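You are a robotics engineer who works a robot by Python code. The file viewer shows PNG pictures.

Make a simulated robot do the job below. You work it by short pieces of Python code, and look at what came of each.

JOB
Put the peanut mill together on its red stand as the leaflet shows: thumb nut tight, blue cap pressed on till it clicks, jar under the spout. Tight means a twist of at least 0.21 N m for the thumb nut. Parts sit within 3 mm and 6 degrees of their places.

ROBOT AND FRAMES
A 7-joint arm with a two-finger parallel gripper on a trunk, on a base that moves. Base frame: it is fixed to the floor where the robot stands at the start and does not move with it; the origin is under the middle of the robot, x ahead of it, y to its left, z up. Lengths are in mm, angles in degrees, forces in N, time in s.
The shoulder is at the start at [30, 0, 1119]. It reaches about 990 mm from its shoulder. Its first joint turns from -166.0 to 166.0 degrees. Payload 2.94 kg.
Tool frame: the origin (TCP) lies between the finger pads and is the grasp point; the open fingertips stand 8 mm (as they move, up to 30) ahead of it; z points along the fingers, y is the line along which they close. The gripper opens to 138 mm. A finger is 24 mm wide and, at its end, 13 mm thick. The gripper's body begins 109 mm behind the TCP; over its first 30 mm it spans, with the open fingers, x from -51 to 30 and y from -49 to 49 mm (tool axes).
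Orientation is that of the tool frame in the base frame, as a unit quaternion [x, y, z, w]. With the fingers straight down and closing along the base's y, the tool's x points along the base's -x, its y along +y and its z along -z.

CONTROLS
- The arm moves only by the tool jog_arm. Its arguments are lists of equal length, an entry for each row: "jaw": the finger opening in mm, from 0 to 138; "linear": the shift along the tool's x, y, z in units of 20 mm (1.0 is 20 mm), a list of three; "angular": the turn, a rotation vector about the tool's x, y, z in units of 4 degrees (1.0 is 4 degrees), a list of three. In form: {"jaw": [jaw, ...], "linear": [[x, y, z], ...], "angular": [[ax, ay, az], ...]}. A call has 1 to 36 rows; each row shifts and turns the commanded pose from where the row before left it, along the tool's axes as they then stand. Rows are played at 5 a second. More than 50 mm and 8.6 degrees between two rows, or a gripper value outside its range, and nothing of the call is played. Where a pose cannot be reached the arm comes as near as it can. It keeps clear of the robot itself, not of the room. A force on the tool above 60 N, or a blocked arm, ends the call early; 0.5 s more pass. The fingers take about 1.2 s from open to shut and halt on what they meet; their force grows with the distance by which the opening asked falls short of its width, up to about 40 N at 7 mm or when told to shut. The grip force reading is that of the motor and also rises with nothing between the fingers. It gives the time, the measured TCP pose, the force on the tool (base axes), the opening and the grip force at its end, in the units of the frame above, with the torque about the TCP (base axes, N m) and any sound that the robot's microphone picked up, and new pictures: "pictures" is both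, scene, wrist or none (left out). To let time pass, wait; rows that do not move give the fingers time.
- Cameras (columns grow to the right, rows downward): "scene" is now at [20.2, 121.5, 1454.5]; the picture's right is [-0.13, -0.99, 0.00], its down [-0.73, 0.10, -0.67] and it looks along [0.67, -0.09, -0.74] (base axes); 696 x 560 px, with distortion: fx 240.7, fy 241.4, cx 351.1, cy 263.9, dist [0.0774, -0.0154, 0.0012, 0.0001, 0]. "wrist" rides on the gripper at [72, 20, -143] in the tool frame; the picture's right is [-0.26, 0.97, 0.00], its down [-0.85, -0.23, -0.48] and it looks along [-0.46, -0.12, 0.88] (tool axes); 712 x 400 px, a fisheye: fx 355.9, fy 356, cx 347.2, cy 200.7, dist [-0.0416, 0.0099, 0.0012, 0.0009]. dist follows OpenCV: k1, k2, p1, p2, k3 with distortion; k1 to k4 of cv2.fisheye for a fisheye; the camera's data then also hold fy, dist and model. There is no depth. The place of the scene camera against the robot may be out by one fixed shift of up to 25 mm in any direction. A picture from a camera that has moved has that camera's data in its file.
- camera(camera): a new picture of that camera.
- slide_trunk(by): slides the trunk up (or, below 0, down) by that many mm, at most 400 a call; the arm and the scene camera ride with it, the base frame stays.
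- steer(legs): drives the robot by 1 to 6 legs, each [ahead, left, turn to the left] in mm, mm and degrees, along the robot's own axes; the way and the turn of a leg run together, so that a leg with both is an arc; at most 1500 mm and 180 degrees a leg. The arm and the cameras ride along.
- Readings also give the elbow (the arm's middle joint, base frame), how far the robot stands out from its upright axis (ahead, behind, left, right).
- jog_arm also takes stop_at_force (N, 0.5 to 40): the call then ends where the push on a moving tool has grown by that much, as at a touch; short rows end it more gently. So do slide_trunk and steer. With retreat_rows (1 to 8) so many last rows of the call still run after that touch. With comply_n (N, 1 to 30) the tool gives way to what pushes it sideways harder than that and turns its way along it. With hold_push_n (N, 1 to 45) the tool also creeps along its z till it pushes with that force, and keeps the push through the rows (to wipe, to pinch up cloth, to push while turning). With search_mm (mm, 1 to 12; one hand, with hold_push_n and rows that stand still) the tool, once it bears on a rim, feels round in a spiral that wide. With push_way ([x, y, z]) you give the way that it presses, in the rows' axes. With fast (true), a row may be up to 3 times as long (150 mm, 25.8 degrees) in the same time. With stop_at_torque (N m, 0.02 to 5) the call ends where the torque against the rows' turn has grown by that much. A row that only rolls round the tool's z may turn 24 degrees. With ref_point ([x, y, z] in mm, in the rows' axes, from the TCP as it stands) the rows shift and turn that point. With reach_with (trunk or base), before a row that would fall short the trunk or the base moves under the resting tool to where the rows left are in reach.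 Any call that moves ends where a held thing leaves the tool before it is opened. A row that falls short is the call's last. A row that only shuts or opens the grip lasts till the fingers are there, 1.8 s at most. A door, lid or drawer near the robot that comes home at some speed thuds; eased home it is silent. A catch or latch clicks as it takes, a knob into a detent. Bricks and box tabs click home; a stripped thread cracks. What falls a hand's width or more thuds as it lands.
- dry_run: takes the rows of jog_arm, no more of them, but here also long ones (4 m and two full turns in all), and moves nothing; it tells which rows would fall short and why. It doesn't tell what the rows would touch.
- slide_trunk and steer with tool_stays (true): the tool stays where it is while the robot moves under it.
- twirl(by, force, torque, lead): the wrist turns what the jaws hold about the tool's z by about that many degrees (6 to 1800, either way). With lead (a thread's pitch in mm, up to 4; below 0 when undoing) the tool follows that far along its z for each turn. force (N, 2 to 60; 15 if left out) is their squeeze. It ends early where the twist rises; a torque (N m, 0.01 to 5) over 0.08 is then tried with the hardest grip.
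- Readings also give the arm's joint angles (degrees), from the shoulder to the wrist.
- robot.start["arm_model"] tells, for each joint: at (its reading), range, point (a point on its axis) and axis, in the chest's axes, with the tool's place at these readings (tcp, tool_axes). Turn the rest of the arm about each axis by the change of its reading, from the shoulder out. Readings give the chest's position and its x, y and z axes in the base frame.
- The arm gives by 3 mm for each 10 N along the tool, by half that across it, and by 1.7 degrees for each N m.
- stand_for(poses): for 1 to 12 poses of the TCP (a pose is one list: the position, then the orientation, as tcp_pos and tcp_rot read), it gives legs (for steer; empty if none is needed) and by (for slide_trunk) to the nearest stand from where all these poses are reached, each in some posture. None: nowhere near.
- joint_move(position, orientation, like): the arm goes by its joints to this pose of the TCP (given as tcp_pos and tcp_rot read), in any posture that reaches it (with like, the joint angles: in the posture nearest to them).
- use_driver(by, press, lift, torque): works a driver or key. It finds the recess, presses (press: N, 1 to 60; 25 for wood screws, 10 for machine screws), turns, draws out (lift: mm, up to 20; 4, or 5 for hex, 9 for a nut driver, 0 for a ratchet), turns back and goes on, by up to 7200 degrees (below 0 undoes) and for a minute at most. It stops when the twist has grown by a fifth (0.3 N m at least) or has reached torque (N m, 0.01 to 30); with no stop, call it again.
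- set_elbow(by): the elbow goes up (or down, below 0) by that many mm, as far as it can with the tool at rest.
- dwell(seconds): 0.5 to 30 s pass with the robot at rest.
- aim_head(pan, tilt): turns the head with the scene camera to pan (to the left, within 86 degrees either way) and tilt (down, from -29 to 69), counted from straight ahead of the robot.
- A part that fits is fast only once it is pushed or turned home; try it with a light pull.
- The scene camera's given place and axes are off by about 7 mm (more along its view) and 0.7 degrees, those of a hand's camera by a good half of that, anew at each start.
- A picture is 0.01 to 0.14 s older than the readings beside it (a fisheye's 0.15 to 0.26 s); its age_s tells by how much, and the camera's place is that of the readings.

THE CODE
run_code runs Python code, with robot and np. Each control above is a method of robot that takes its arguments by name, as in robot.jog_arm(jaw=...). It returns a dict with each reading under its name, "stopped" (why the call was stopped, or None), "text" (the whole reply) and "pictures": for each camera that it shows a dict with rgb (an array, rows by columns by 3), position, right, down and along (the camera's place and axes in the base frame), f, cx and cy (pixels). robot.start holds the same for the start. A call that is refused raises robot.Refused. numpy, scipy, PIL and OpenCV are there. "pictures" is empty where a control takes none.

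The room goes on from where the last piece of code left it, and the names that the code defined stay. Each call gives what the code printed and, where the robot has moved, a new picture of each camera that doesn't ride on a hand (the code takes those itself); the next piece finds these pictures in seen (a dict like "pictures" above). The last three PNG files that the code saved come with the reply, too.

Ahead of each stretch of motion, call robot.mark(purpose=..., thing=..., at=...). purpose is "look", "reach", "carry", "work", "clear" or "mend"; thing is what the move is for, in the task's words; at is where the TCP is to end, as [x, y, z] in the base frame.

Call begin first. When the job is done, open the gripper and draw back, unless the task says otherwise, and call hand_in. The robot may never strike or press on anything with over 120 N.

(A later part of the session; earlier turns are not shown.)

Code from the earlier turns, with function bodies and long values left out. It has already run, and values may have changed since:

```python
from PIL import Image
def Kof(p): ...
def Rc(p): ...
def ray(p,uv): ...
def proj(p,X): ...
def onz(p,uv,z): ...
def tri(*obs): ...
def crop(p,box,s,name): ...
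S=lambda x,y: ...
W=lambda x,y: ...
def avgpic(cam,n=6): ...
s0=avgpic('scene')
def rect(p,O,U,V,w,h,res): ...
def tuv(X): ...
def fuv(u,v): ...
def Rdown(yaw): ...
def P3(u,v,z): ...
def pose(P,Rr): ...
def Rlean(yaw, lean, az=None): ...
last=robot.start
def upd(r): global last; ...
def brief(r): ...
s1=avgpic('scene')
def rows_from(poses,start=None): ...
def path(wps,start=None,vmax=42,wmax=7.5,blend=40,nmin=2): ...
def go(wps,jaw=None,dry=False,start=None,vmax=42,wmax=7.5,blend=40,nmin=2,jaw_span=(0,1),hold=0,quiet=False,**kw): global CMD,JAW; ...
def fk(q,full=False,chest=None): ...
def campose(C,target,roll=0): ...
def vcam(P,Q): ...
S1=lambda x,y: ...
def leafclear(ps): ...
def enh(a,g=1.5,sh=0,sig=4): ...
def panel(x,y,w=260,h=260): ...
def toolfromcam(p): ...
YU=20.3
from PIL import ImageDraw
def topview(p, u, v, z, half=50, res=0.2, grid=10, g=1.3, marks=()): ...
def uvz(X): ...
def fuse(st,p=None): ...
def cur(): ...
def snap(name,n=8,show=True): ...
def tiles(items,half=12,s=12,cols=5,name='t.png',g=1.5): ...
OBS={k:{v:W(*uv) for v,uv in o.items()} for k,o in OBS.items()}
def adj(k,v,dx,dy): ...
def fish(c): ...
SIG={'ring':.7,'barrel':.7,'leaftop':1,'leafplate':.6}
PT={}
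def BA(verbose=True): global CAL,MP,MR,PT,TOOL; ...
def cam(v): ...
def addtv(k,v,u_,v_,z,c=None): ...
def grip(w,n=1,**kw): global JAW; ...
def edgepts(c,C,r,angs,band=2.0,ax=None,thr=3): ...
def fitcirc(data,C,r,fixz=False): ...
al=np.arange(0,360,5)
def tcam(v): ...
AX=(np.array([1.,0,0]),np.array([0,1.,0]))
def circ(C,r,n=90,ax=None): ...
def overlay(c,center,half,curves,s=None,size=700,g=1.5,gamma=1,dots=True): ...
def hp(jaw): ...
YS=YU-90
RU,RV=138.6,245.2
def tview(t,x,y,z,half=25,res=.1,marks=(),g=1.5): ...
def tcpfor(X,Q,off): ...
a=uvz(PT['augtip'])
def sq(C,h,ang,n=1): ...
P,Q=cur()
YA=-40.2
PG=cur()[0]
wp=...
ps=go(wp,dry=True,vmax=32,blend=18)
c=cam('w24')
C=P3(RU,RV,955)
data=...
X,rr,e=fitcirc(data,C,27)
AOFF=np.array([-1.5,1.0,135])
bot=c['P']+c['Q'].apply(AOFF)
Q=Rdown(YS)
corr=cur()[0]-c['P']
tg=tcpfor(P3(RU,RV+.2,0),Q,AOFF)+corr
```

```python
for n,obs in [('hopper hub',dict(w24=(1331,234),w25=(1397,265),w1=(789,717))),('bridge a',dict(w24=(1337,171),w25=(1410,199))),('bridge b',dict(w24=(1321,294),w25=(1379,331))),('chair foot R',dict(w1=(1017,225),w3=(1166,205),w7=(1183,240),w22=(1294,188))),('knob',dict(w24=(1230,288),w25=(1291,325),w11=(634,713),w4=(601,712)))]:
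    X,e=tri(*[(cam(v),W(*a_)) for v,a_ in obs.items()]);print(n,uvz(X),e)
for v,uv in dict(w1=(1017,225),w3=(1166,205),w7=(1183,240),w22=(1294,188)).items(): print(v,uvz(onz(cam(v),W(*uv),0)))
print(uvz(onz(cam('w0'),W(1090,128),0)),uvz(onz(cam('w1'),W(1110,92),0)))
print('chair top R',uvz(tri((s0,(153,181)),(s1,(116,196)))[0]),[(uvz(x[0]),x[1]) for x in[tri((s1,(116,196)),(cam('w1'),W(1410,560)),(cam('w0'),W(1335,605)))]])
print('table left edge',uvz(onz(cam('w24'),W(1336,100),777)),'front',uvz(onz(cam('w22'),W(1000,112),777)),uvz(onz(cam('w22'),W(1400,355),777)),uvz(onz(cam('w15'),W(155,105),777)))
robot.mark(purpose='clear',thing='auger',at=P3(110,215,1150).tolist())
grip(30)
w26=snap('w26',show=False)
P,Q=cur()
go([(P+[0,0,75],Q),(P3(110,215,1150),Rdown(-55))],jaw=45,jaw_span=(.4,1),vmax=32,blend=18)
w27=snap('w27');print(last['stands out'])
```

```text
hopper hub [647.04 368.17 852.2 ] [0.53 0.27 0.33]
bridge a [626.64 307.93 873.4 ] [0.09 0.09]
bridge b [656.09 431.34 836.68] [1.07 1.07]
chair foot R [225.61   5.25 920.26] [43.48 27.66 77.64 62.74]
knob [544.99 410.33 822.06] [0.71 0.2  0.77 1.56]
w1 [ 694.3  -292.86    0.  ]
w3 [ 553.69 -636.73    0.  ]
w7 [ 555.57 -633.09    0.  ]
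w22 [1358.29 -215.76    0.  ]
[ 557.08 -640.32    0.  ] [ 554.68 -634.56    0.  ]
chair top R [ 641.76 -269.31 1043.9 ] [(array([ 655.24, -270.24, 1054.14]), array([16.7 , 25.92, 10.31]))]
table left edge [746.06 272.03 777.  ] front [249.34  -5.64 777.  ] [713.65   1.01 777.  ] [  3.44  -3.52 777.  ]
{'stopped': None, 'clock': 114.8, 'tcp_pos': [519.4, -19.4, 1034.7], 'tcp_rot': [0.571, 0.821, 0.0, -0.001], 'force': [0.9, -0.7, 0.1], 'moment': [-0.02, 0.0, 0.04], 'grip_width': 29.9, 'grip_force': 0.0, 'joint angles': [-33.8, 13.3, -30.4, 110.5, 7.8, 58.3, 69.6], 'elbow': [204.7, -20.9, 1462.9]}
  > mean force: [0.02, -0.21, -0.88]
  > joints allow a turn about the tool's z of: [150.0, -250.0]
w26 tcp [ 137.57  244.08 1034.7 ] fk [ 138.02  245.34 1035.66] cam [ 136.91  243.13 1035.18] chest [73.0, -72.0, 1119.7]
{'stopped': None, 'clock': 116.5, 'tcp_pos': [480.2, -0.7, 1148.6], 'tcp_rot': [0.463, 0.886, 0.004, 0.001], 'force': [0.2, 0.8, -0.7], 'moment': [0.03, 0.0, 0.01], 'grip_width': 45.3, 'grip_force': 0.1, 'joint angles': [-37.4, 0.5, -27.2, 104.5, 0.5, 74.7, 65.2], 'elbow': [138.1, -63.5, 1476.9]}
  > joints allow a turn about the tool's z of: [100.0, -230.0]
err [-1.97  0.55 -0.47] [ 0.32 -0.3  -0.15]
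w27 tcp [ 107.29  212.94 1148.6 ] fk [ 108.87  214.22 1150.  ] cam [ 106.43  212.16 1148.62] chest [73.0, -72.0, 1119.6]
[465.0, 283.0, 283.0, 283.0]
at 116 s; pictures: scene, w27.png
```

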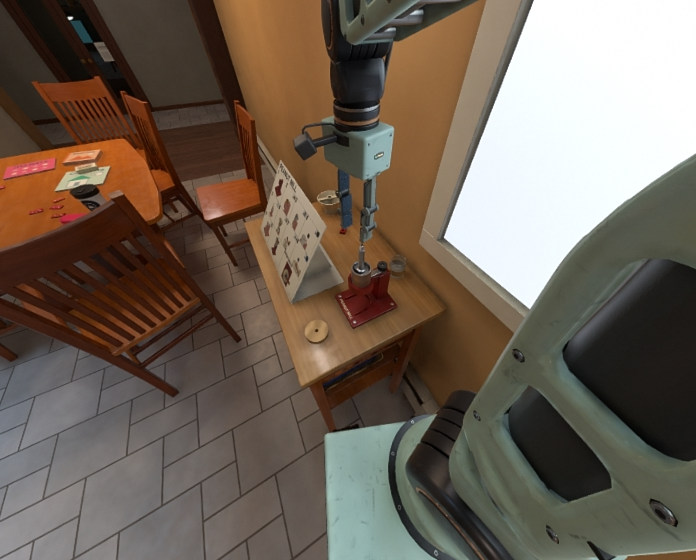

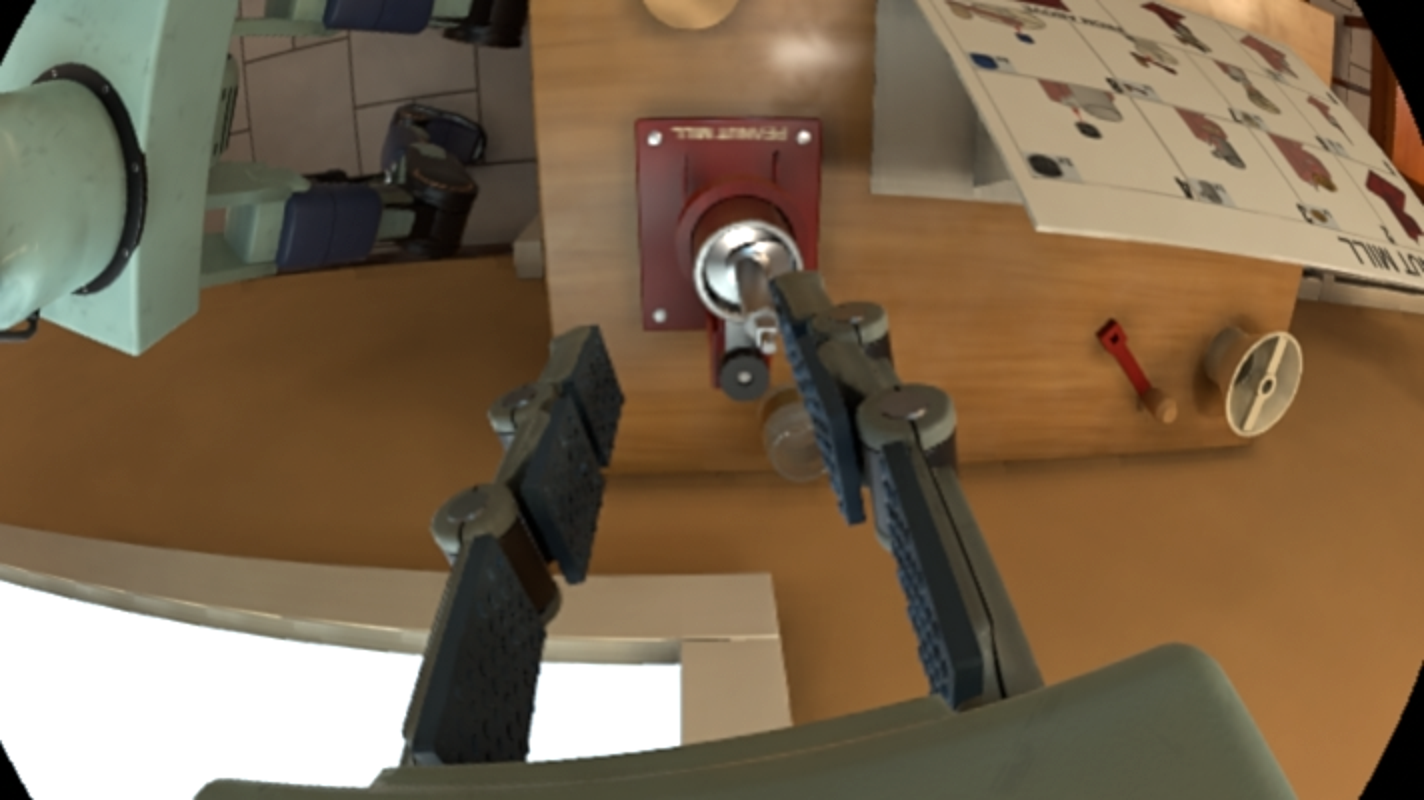

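```python
for k,uv in dict(scr1=(655,138),scr2=(805,136),scr3=(659,316),leafplate=(870,193),crankhole=(1114,340)).items(): OBS[k]['w27']=W(*uv)
OBS['hophub']={v:W(*uv) for v,uv in dict(w24=(1331,234),w25=(1397,265),w1=(789,717),w27=(1268,385)).items()}
for k,uv in dict(scr1=(579,135),scr2=(767,84),scr4=(820,308),leafplate=(873,135),crankhole=(1214,248)).items(): OBS[k]['w25']=W(*uv)
BA(False);print(uvz(PT['hophub']))
robot.mark(purpose='look',thing='floor on the way to the table front',at=last['tcp_pos'])
r=upd(robot.aim_head(pan=50,tilt=55));s2=avgpic('scene')
im=Image.fromarray(rect(s2,[1200,1200,0],[0,-1,0],[-1,0,0],1800,1800,2));d=ImageDraw.Draw(im)
for u,v in((-330,-110),(-225,-255),(-60,-345),(345,-308)):
    x,y=fuv(u,v);px,py=(1200-y)/2,(1200-x)/2;d.ellipse([px-141,py-141,px+141,py+141],outline='lime')
im.save('s.png')
```

```text
mount [-0.65 -1.38  0.5   0.32  0.26  0.39  0.1  -0.37  0.57] sd [0.34 0.25 0.5  0.06 0.06 0.06 0.52 0.14 0.21]
[649.37 368.86 850.88]
at 118 s; pictures: scene, s.png
```

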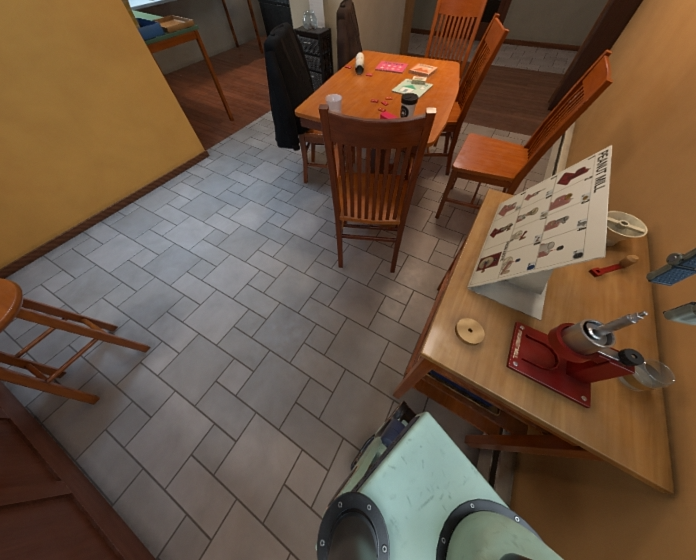

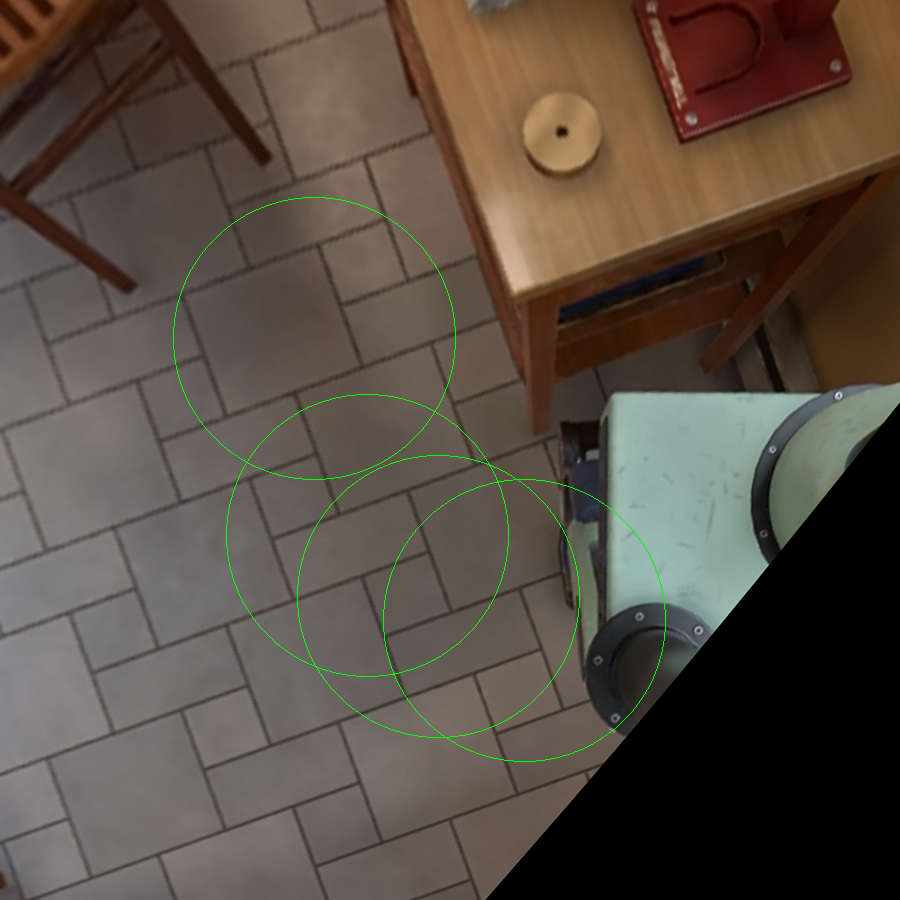

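```python
print('chair top',[uvz(onz(s2,uv,1044)) for uv in((437,116),(378,119),(319,108))])
def leg(p0,p1):
    # p = (x,y,heading); constant twist
    h=np.radians(p0[2]);d=np.array([[np.cos(h),np.sin(h)],[-np.sin(h),np.cos(h)]])@(np.array(p1[:2])-p0[:2]);th=np.radians(p1[2]-p0[2])
    if abs(th)>1e-4: d=np.linalg.solve(np.array([[np.sin(th),-(1-np.cos(th))],[1-np.cos(th),np.sin(th)]])/th,d)
    return [float(d[0]),float(d[1]),float(np.degrees(th))]
def legs(pts):
    p=np.array(last['robot x, y, heading']);out=[]
    for u,v,h in pts:
        q=np.r_[fuv(u,v),h];out.append(leg(p,q));p=q
    return out
L=legs([(-335,-110,0),(-60,-350,-52)]);print(L)
robot.mark(purpose='reach',thing='hopper',at=P3(649,369,868).tolist())
r=upd(robot.steer(legs=L));print(r['text']);print(tuv(r['robot x, y, heading']),uvz(r['tcp_pos']))
w28=snap('w28')
```

```text
chair top [array([ 661.16, -249.75, 1044.  ]), array([ 551.17, -415.08, 1044.  ]), array([ 516.85, -629.06, 1044.  ])]
[[-119.34071718140096, 220.246173430485, 0.2], [17.07041835350312, 377.4486922715831, -52.0]]
clock: 124.2
tcp_pos: [433.4, 189.6, 1148.2]
tcp_rot: [0.806, 0.592, 0.003, 0.001]
force: [-1.1, -0.9, -0.6]
moment: [0.04, 0.0, 0.01]
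grip_width: 45.3
grip_force: 0.1
joint angles: [-37.3, 0.6, -27.3, 104.5, 0.6, 74.7, 65.2]
elbow: [175.4, 421.5, 1476.2]
trunk travel left (down, up): [-340.0, 114.0]
robot x, y, heading: [125.4, 468.9, -52.4]
stands out: [465.0, 283.0, 294.0, 283.0]
chest position: [126.7, 467.1, 1119.4]
chest axes: [[0.616, -0.7877, 0.0001], [0.7877, 0.616, 0.0003], [-0.0003, -0.0001, 1.0]]
head pan, tilt: [50.0, 55.0]
[ -62.57 -350.58] [ 129.41   18.23 1148.2 ]
w28 tcp [ 129.41   18.23 1148.2 ] fk [ 129.18   20.16 1149.32] cam [ 129.42   17.73 1149.14] chest [126.7, 467.1, 1119.4]
at 124 s; pictures: scene, w28.png
```

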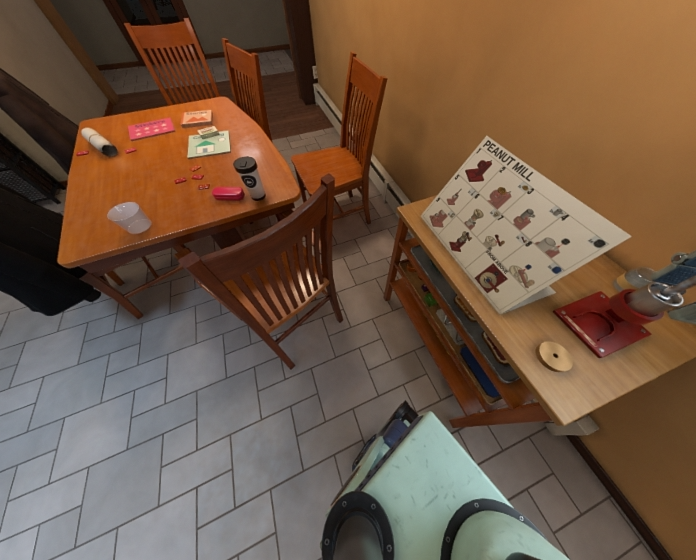

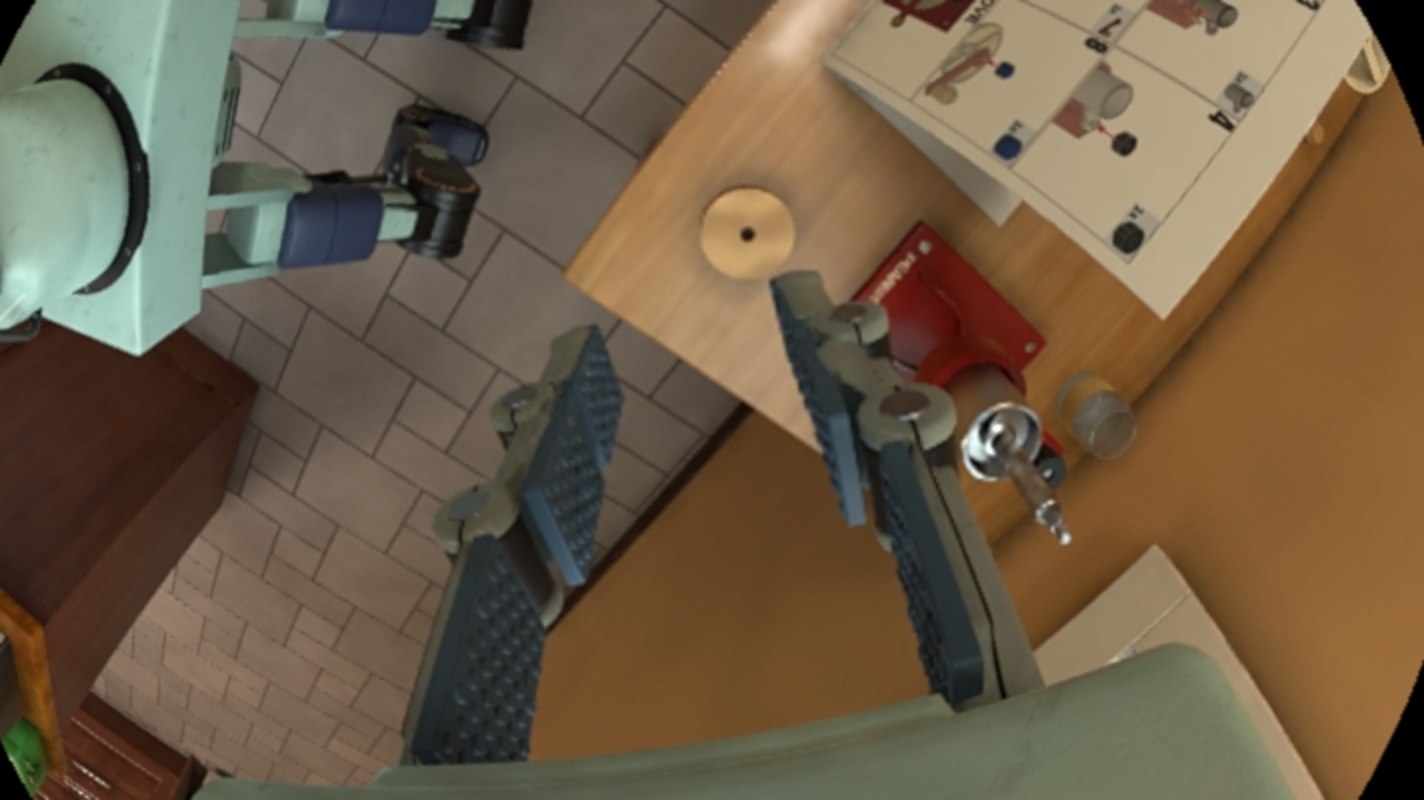

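```python
s3=avgpic('scene');c=cam('w28')
for k,uv in dict(scr2=(925,247),scr4=(1031,347),leafplate=(1002,226),leaftop=(1166,320)).items(): print(k,uvz(onz(c,W(*uv),PT[k][2]))-uvz(PT[k]))
for n,a_,b_ in[('topR',(433,110),(328,178)),('topL',(323,106),(188,260)),('footR',(393,272),(340,321)),('footL',(341,266),(292,367))]:
    X,e=tri((s2,a_),(s3,b_));print(n,uvz(X),e)
print([uvz(onz(s3,uv,1030)) for uv in((215,256),(250,241),(285,221),(310,198))])
print('chest left',[ (np.array(last['chest axes'])@(onz(s3,uv,980)-last['chest position'])) for uv in((425,412),(340,493),(322,540),(447,540))])
crop(s3,(150,150,450,400),4,'s.png')
print(robot.stand_for(poses=[pose(P3(649,369,868),Rdown(-70))])['text'])
```

```text
scr2 [-1.67 -0.07  0.  ]
scr4 [-0.24  1.1   0.  ]
leafplate [1.15 1.52 0.  ]
leaftop [-0.63  1.58  0.  ]
topR [ 670.98 -274.05 1047.7 ] [6.73 6.73]
topL [ 514.5  -615.8  1051.59] [5.49 5.49]
footR [ 683.46 -272.29   31.28] [12.7 12.7]
footL [ 531.04 -600.98   63.13] [11.51 11.51]
[array([ 521.02, -578.96, 1030.  ]), array([ 536.01, -506.22, 1030.  ]), array([ 568.18, -420.79, 1030.  ]), array([ 624.72, -342.27, 1030.  ])]
chest left [array([  91.02,  155.53, -139.46]), array([ -70.16,  171.56, -139.44]), array([-112.61,  154.17, -139.43]), array([   8.01,   54.46, -139.42])]
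legs: [[600.0, 975.0, 0.0]]
by: 0.0
at 124 s; pictures: scene, s.png
```

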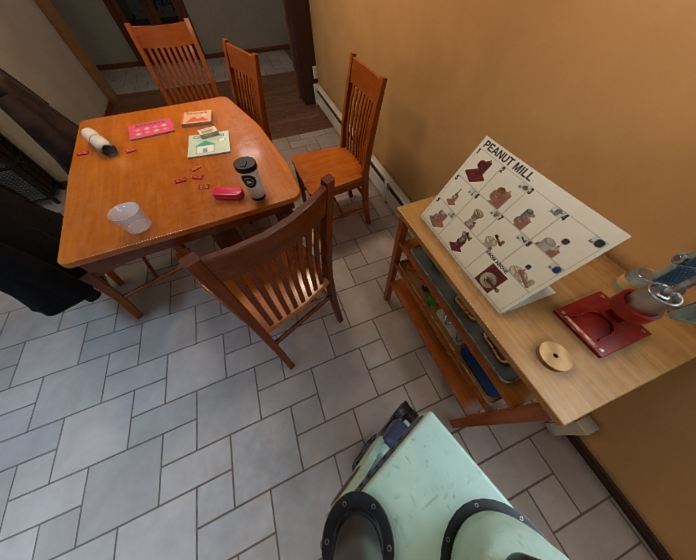

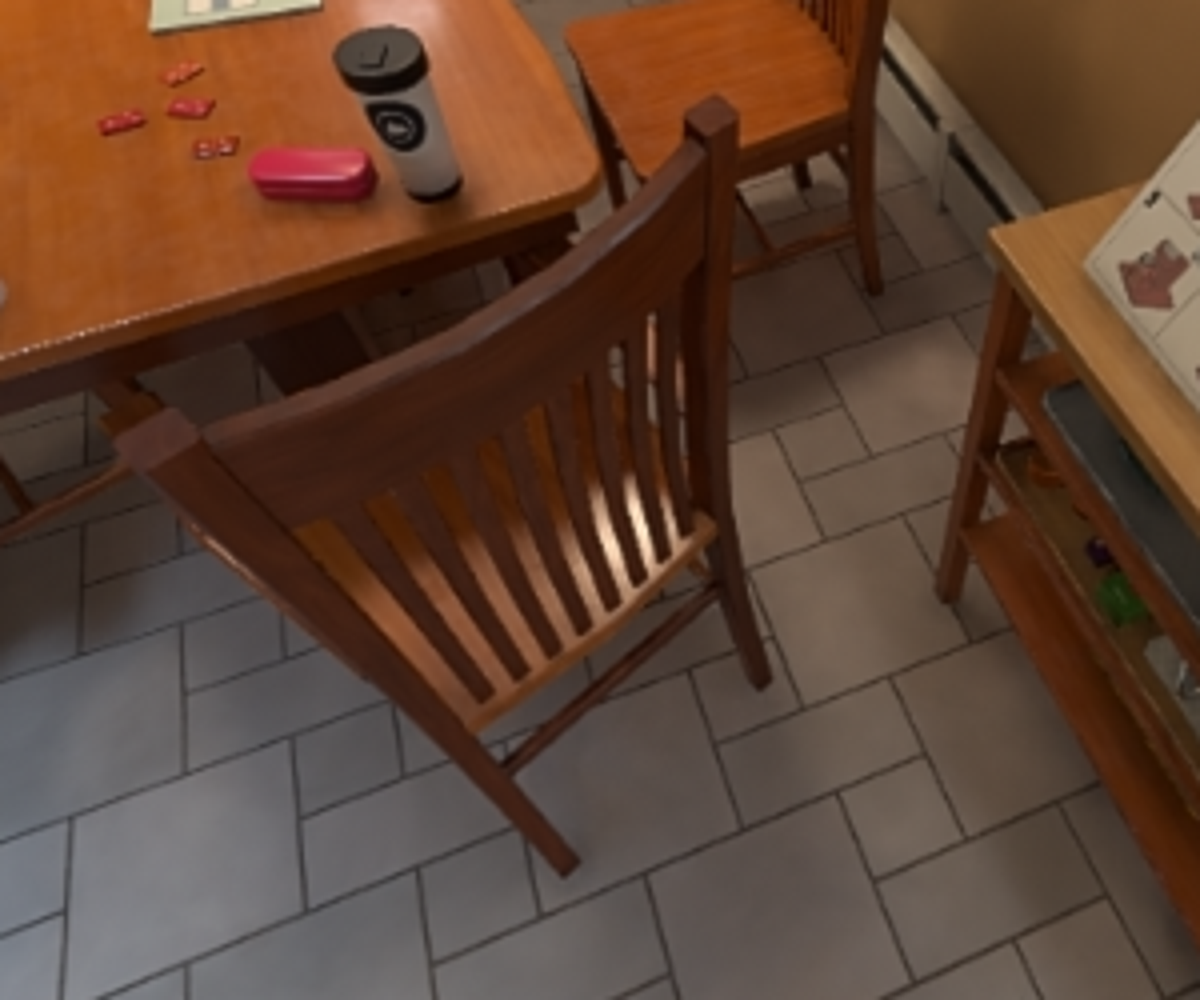

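```python
r=upd(robot.aim_head(pan=5,tilt=52));print(r['stands out'])
L=legs([(362,-302,-52)]);print(L)
r=upd(robot.steer(legs=L));print(r['text']);print(tuv(r['robot x, y, heading']),uvz(r['chest position']),uvz(r['tcp_pos']))
w29=snap('w29')
```

```text
[465.0, 283.0, 283.0, 283.0]
[[174.02677828033168, 390.16528585216, 0.3999999999999986]]
clock: 129.7
tcp_pos: [849.5, 293.0, 1148.9]
tcp_rot: [0.804, 0.595, 0.003, 0.0]
force: [0.3, -0.8, -0.6]
moment: [-0.01, 0.0, 0.0]
grip_width: 45.3
grip_force: 0.0
joint angles: [-37.3, 0.6, -27.3, 104.5, 0.6, 74.7, 65.2]
elbow: [591.5, 523.8, 1478.5]
trunk travel left (down, up): [-340.0, 114.0]
robot x, y, heading: [541.7, 571.9, -51.6]
stands out: [465.0, 283.0, 283.0, 283.0]
chest position: [540.9, 570.6, 1119.5]
chest axes: [[0.6196, -0.7849, 0.0001], [0.7849, 0.6196, 0.0001], [-0.0002, 0.0, 1.0]]
head pan, tilt: [5.1, 52.0]
[ 363.61 -302.76] [ 362.41 -301.82 1119.5 ] [ 555.54   65.6  1148.9 ]
w29 tcp [ 555.54   65.6  1148.9 ] fk [ 555.25   65.91 1149.4 ] cam [ 554.82   65.01 1149.27] chest [540.9, 570.6, 1119.5]
at 130 s; pictures: scene, w29.png
```

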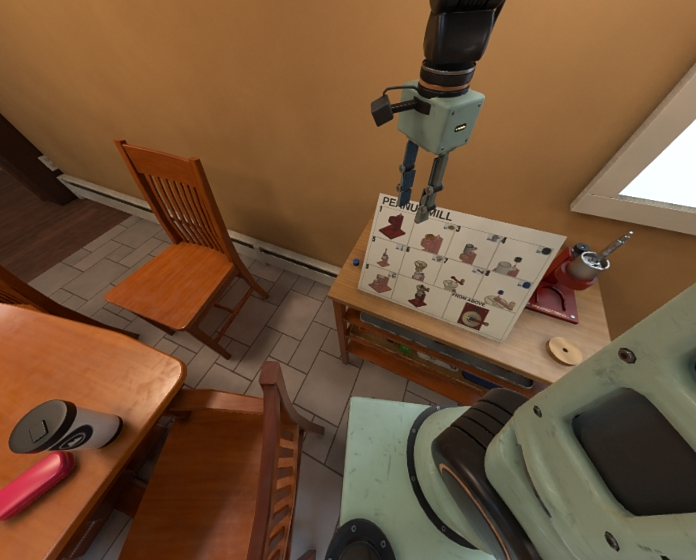

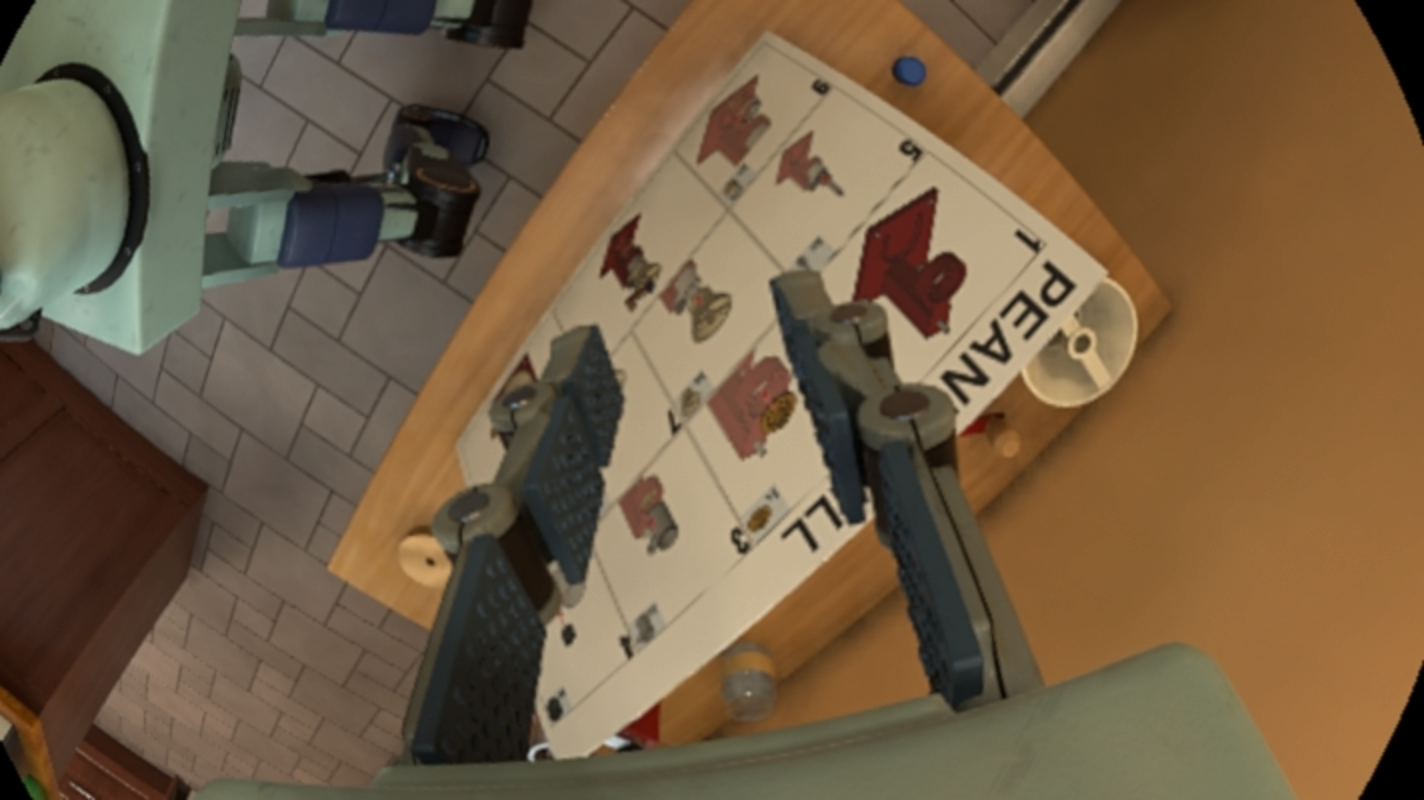

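```python
OBS['hophub']['w29']=W(1083,345)
OBS['holder']={'w28':W(747,234),'w29':W(432,561)}
for k,uv in dict(scr2=(925,247),scr4=(1031,347),leafplate=(1002,226)).items(): OBS[k]['w28']=W(*uv)
OBS['knob']={v:W(*uv) for v,uv in dict(w24=(1230,288),w25=(1291,325),w11=(634,713),w4=(601,712),w29=(1008,443)).items()};SIG['knob']=.8
OBS['augtop']={'w27':W(768,347),'w28':W(1065,538)};SIG['augtop']=.6
BA(False);print({k:uvz(PT[k]) for k in('hophub','holder','knob','crankhole','augtop')});c=cam('w29')
print('cap',uvz(onz(c,W(910,72),797)),'leaf left bottom',uvz(onz(c,W(768,32),781)),'top',uvz(onz(c,W(1109,272),1044)))
h=uvz(PT['hophub'])
Image.fromarray(np.hstack([topview(cam(v),h[0],h[1],h[2],62.5,.25,marks=[(h[0],h[1],53),(h[0],h[1],12)],g=1.1) for v in('w29','w27','w24')])).save('b.png')
```

```text
mount [-0.65 -1.35  0.43  0.33  0.25  0.4   0.14 -0.37  0.6 ] sd [0.33 0.24 0.49 0.06 0.05 0.06 0.52 0.14 0.21]
{'hophub': array([647.19, 368.32, 852.81]), 'holder': array([112.1 ,  85.01, 790.33]), 'knob': array([546.13, 410.61, 821.1 ]), 'crankhole': array([482.54, 351.72, 790.41]), 'augtop': array([ 136.2 ,  245.68, 1050.3 ])}
cap [706.62 144.04 797.  ] leaf left bottom [664.13  51.36 781.  ] top [ 662.55  201.75 1044.  ]
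at 130 s; pictures: b.png
```

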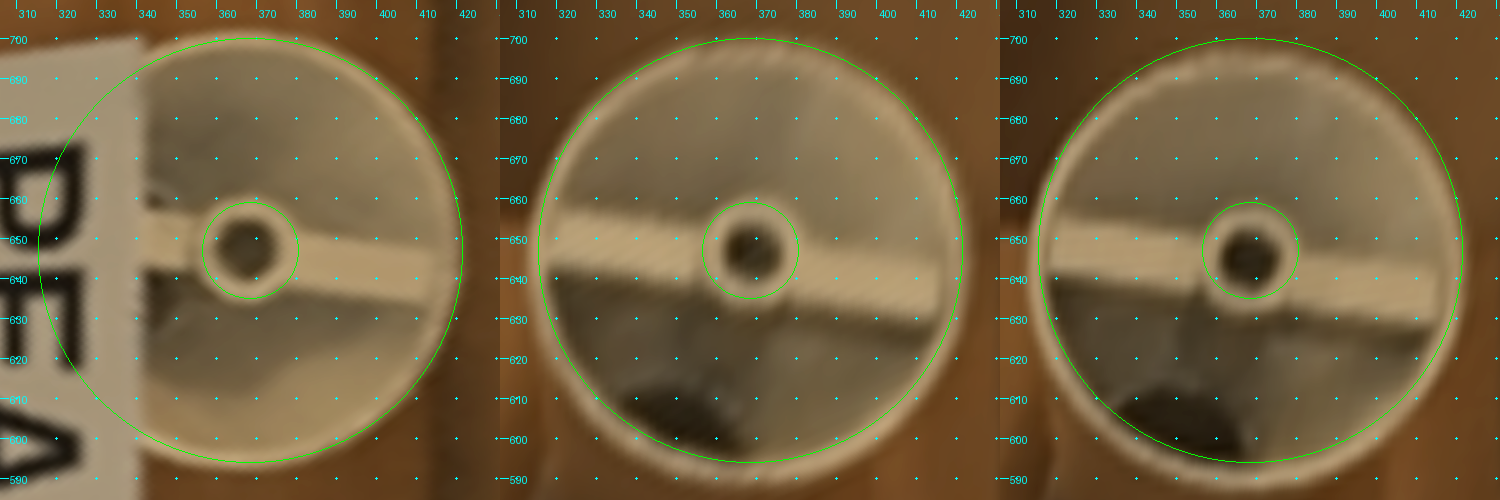

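```python
LB=P3(664,48,781)
YH=-77.7
r=upd(robot.slide_trunk(by=70));print(r['chest position'],r['tcp_pos'])
wp=[(P3(615,270,1130),Rdown(YH-5)),(P3(642,360,1020),Rdown(YH)),(P3(647.4,368,915),Rdown(YH))]
HP=hp(46);ps=go(wp,dry=True,vmax=38,blend=45);print(leafclear(ps))
```

```text
[541.0, 570.8, 1190.3] [848.7, 293.3, 1219.5]
15 rows: every row is in reach
[167.99 148.64 122.96 102.68  87.88  74.13  70.22  78.52  96.31 119.18 119.33  96.88  77.27  71.98  71.98]
at 131 s; pictures: scene
```

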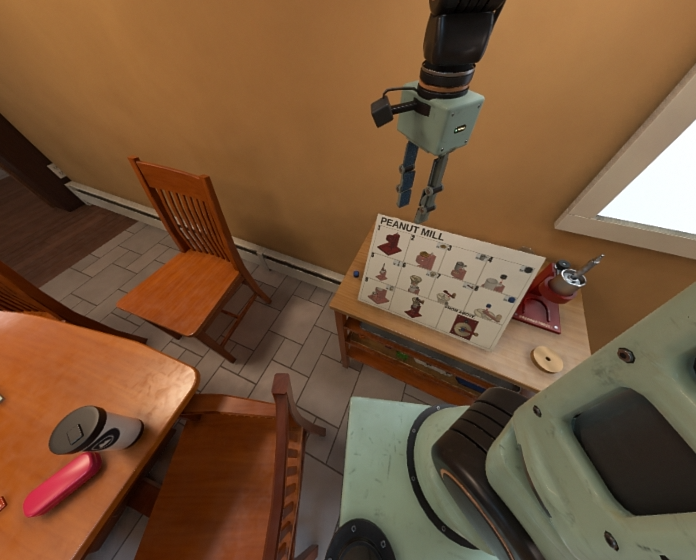

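```python
go(wp,jaw=42,vmax=38,blend=45)
w30=snap('w30');c=cam('w30');print(last['chest position'])
Image.fromarray(np.hstack([topview(c,h[0],h[1],h[2],62.5,.17,marks=[(h[0],h[1],54.5),(h[0],h[1],13.5)],g=1.1)[:700,:700],topview(c,h[0],h[1],h[2],21,.06,5,marks=[(h[0],h[1],8),(h[0],h[1],13.5)],g=1.1)[:700,:700]])).save('b.png')
```

```text
{'stopped': None, 'clock': 134.6, 'tcp_pos': [1040.8, 40.7, 915.6], 'tcp_rot': [0.629, 0.778, -0.001, 0.0], 'force': [-0.6, 0.5, 0.3], 'moment': [-0.04, 0.0, 0.0], 'grip_width': 42.1, 'grip_force': 0.1, 'joint angles': [-10.2, 74.3, -17.5, 33.7, 17.4, 73.5, 26.4], 'elbow': [820.8, 305.6, 1254.7]}
  > joints allow a turn about the tool's z of: [150.0, -210.0]
err [ 0.22 -0.97  0.62] [-0.09  0.12 -0.19]
w30 tcp [647.44 368.59 915.6 ] fk [647.18 369.18 915.63] cam [647.48 367.77 914.29] chest [541.0, 570.8, 1189.9]
[541.0, 570.8, 1189.9]
at 135 s; pictures: scene, w30.png, b.png
```

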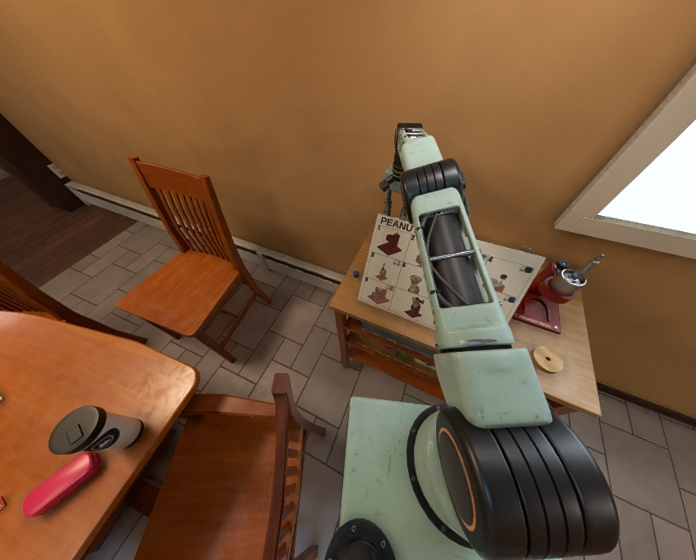

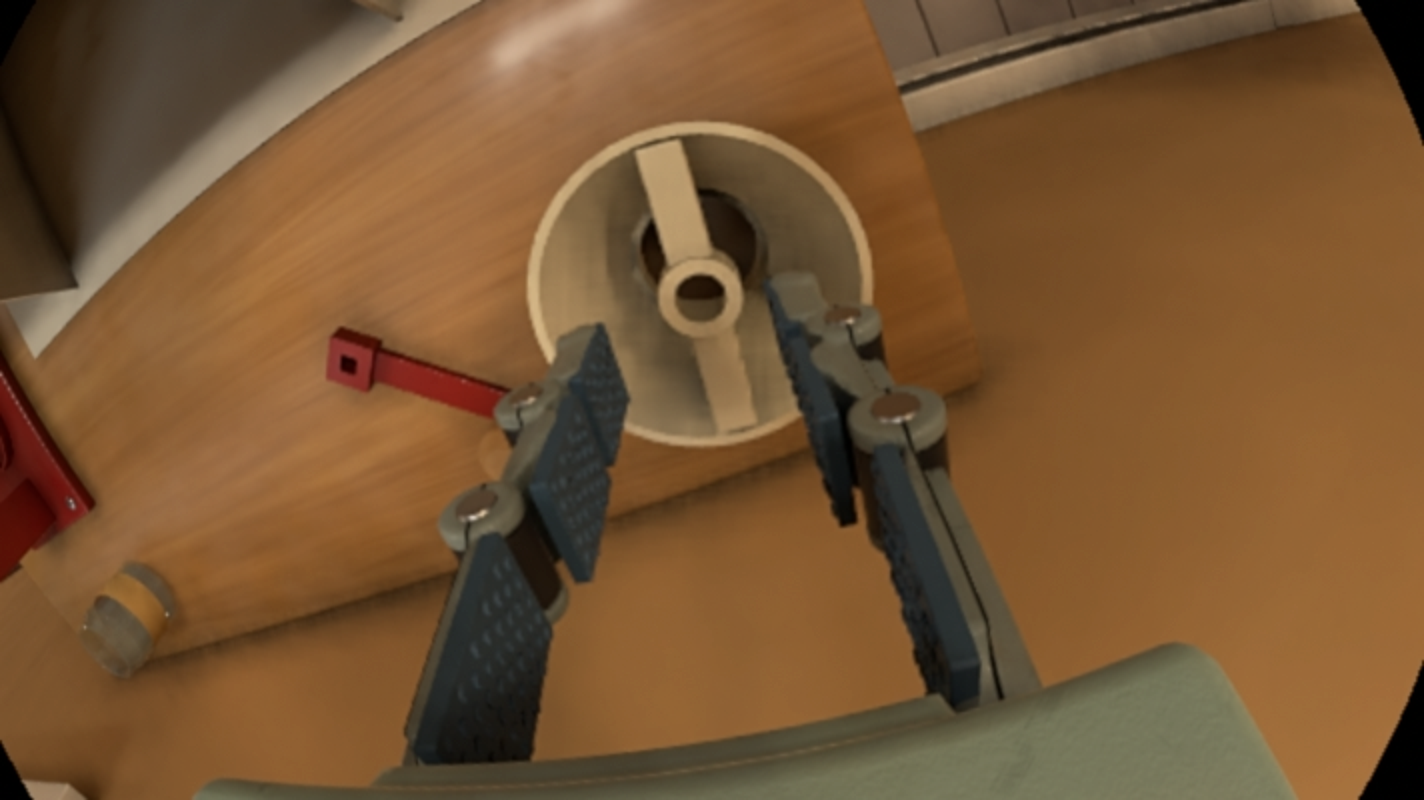

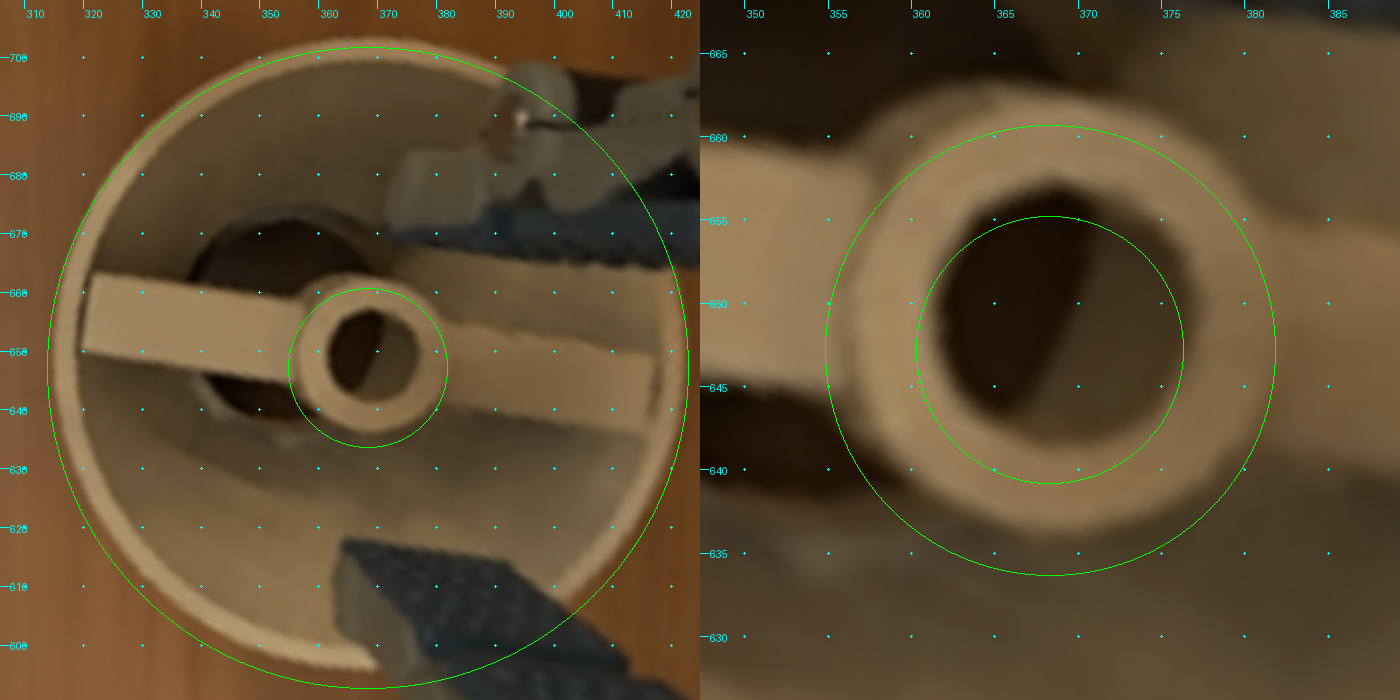

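```python
addtv('hophub','w30',649.2,369.3,h[2],c);OBS['crankhole']['w30']=W(349,365);OBS['scr4']['w30']=W(72,504)
BA(False);print({k:uvz(PT[k]) for k in('hophub','crankhole')});c=cam('w30');print(uvz(c['P']),uvz(cur()[0]))
X=onz(c,OBS['hophub']['w30'],PT['hophub'][2]);tg=X+cur()[0]-c['P']+[0,0,12];print(uvz(tg))
go([(tg,Rdown(YH))],jaw=38,vmax=22)
grip(16)
w31=snap('w31');PGH=cur()[0];t=tcam('w31')
for z in(10,12,14):
    e=edgepts(t,np.array([0,0,z]),7.9,al,ax=AX,band=2);a1=fitcirc([(t,e)],np.array([0,0,z]),7.9,True)
    e=edgepts(t,np.array([0,0,z]),54,np.arange(-100,100,4),ax=AX,band=1.8);print(z,a1,fitcirc([(t,e)],np.array([0,0,z]),54,True))
C=PT['hophub'];e=edgepts(c,C,54,np.arange(170,370,4),band=1.8);print(fitcirc([(c,e)],C,54,True))
```

```text
mount [-0.59 -1.28  0.34  0.33  0.23  0.39  0.19 -0.36  0.63] sd [0.32 0.23 0.48 0.06 0.05 0.05 0.52 0.14 0.21]
{'hophub': array([648.39, 369.31, 851.87]), 'crankhole': array([482.66, 351.77, 790.29])}
[646.9  368.45 915.59] [647.27 368.99 915.62]
[648.78 369.96 863.91]
{'stopped': None, 'clock': 135.9, 'tcp_pos': [1042.4, 40.3, 862.9], 'tcp_rot': [0.626, 0.78, 0.001, 0.002], 'force': [0.4, -0.2, -0.6], 'moment': [-0.03, 0.01, -0.02], 'grip_width': 39.1, 'grip_force': 0.1, 'joint angles': [-9.7, 79.4, -16.6, 31.9, 17.6, 70.0, 26.2], 'elbow': [818.5, 299.9, 1223.2]}
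  > joints allow a turn about the tool's z of: [150.0, -210.0]
err [-0.44  0.77 -0.95] [ 0.05 -0.2   0.18]
{'stopped': None, 'clock': 136.6, 'tcp_pos': [1042.3, 40.5, 863.5], 'tcp_rot': [0.626, 0.78, 0.001, 0.002], 'force': [0.2, -0.2, 1.0], 'moment': [0.0, -0.02, 0.03], 'grip_width': 25.9, 'grip_force': 35.1, 'joint angles': [-9.7, 79.5, -16.6, 31.6, 17.6, 70.2, 26.2], 'elbow': [817.8, 296.6, 1223.3]}
  > mean force: [0.19, -0.09, 0.3]
  > joints allow a turn about the tool's z of: [150.0, -210.0]
w31 tcp [648.78 369.3  863.5 ] fk [649.3  368.97 863.47] cam [649.21 367.71 864.  ] chest [541.0, 570.8, 1189.9]
10 (array([ 0.05,  0.44, 10.01]), np.float64(8.012532470727844), np.float64(0.09187746367834748)) (array([ 0.94,  0.53, 10.  ]), np.float64(53.53239117081931), np.float64(0.06265071258256683))
12 (array([-0.87,  0.19, 12.03]), np.float64(8.097778961174411), np.float64(0.08351009499245343)) (array([ 0.03,  0.29, 12.  ]), np.float64(54.226499225023794), np.float64(0.0660091496338353))
14 (array([-1.76, -0.08, 14.  ]), np.float64(8.143584741113877), np.float64(0.09881976191322206)) (array([-0.93,  0.07, 14.08]), np.float64(54.968420876580126), np.float64(0.05673705349474645))
(array([1042.09,   40.97,  851.29]), np.float64(54.063052154744454), np.float64(0.0719623769079547))
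at 137 s; pictures: scene, w31.png
```

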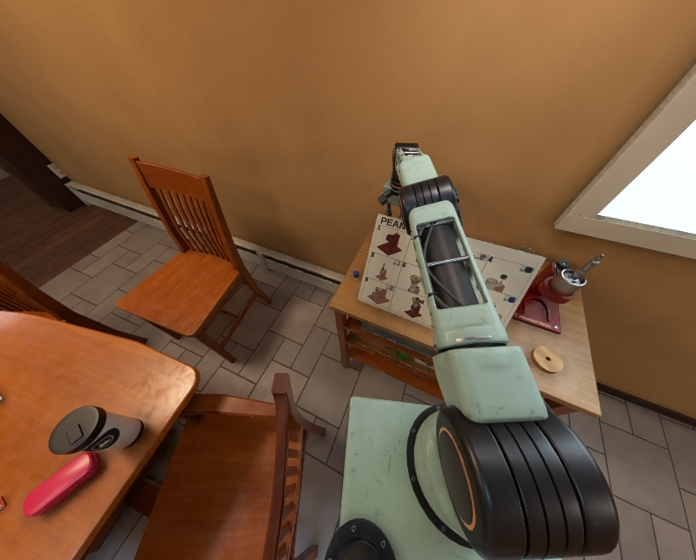

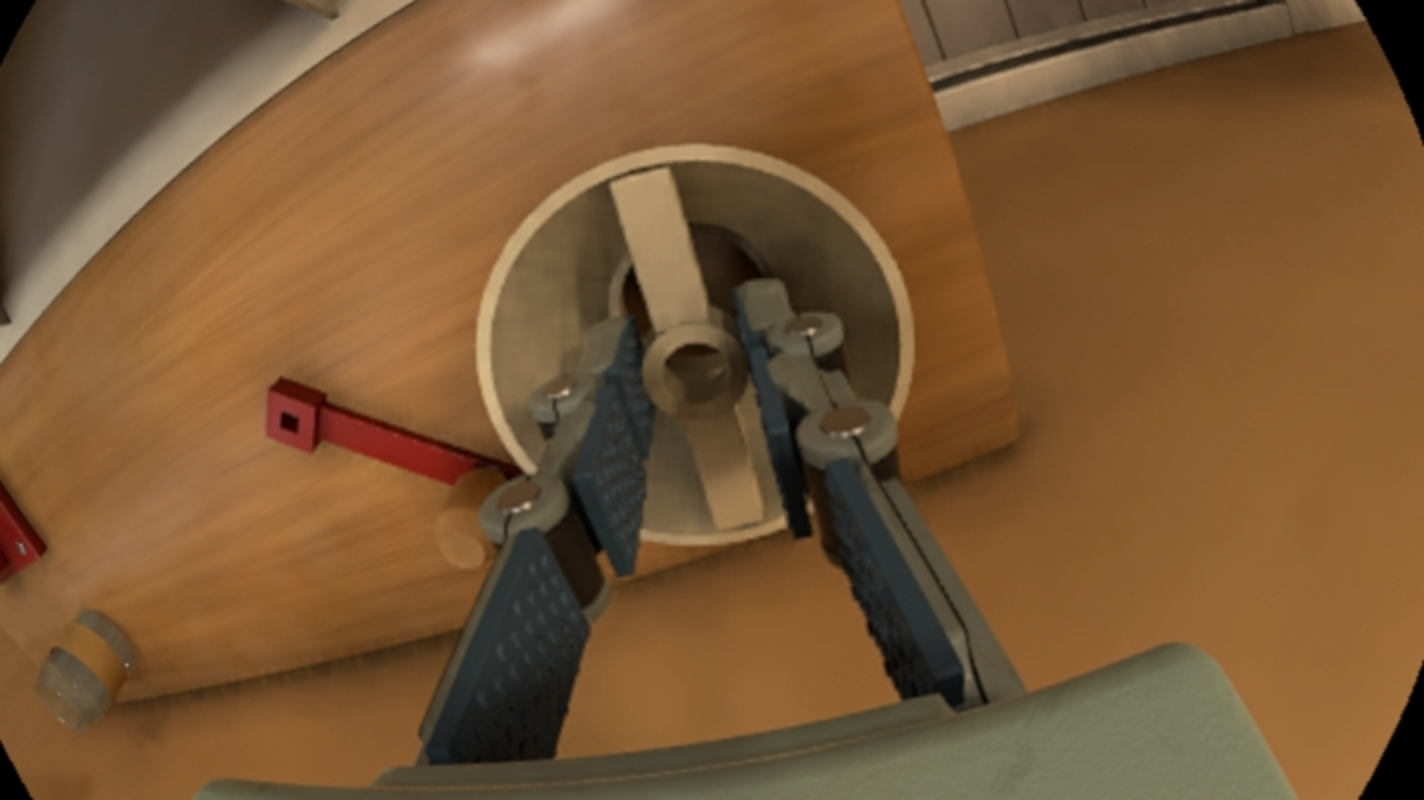

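```python
YM=YU-180
wp=[(P3(642,362,950),Rdown(YH)),(P3(560,322,1100),Rdown(YH-20)),(P3(400,290,1168),Rdown(YH-50)),(P3(RU,RV,1168),Rdown(YM)),(P3(RU-.5,RV,1105),Rdown(YM))]
HP=np.vstack([hp(26),circ([0,0,12],55,16),circ([0,0,87],33,16)]);ps=go(wp,dry=True,vmax=38,blend=25);print(leafclear(ps));print([uvz(p_[0]).round() for p_ in ps[-7:]])
robot.mark(purpose='carry',thing='hopper',at=P3(RU,RV,1030).tolist())
go(wp,vmax=38,blend=25)
w32=snap('w32');c=cam('w32')
Image.fromarray(np.hstack([topview(c,RU,RV,1050.3,21,.06,5,marks=[(RU,RV,3),(RU,RV,7)],g=1.1)[:700,:700],tview(tcam('w32'),0,0,12,63,.18,[(0,0.3,54.2),(-.8,0.2,8)],1.1)[:700,:700]])).save('b.png')
```

```text
22 rows: every row is in reach
[ 72.11  71.3   70.94  84.9  106.89  87.81  79.07  82.38  85.56  76.97  71.65  70.07  67.66  61.99  56.73  51.97  50.31  61.31  80.73  84.04  84.97
  78.95]
[array([ 263.,  266., 1168.]), array([ 224.,  260., 1168.]), array([ 186.,  253., 1168.]), array([ 151.,  247., 1165.]), array([ 138.,  245., 1139.]), array([ 138.,  245., 1114.]), array([ 138.,  245., 1105.])]
{'stopped': None, 'clock': 141.5, 'tcp_pos': [519.8, -19.7, 1105.0], 'tcp_rot': [0.984, 0.177, -0.002, 0.001], 'force': [0.6, 0.0, -1.9], 'moment': [-0.02, -0.04, -0.01], 'grip_width': 25.9, 'grip_force': 34.6, 'joint angles': [16.8, 39.5, -41.3, 77.0, 25.9, 72.7, 48.9], 'elbow': [630.4, 307.2, 1452.6]}
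  > joints allow a turn about the tool's z of: [140.0, -270.0]
err [-0.23  1.29  0.26] [-0.22  0.23  0.08]
w32 tcp [ 137.84  244.5  1105.  ] fk [ 138.59  243.61 1105.39] cam [ 139.8   243.11 1105.77] chest [540.4, 572.6, 1188.8]
at 141 s; pictures: scene, w32.png, b.png
```

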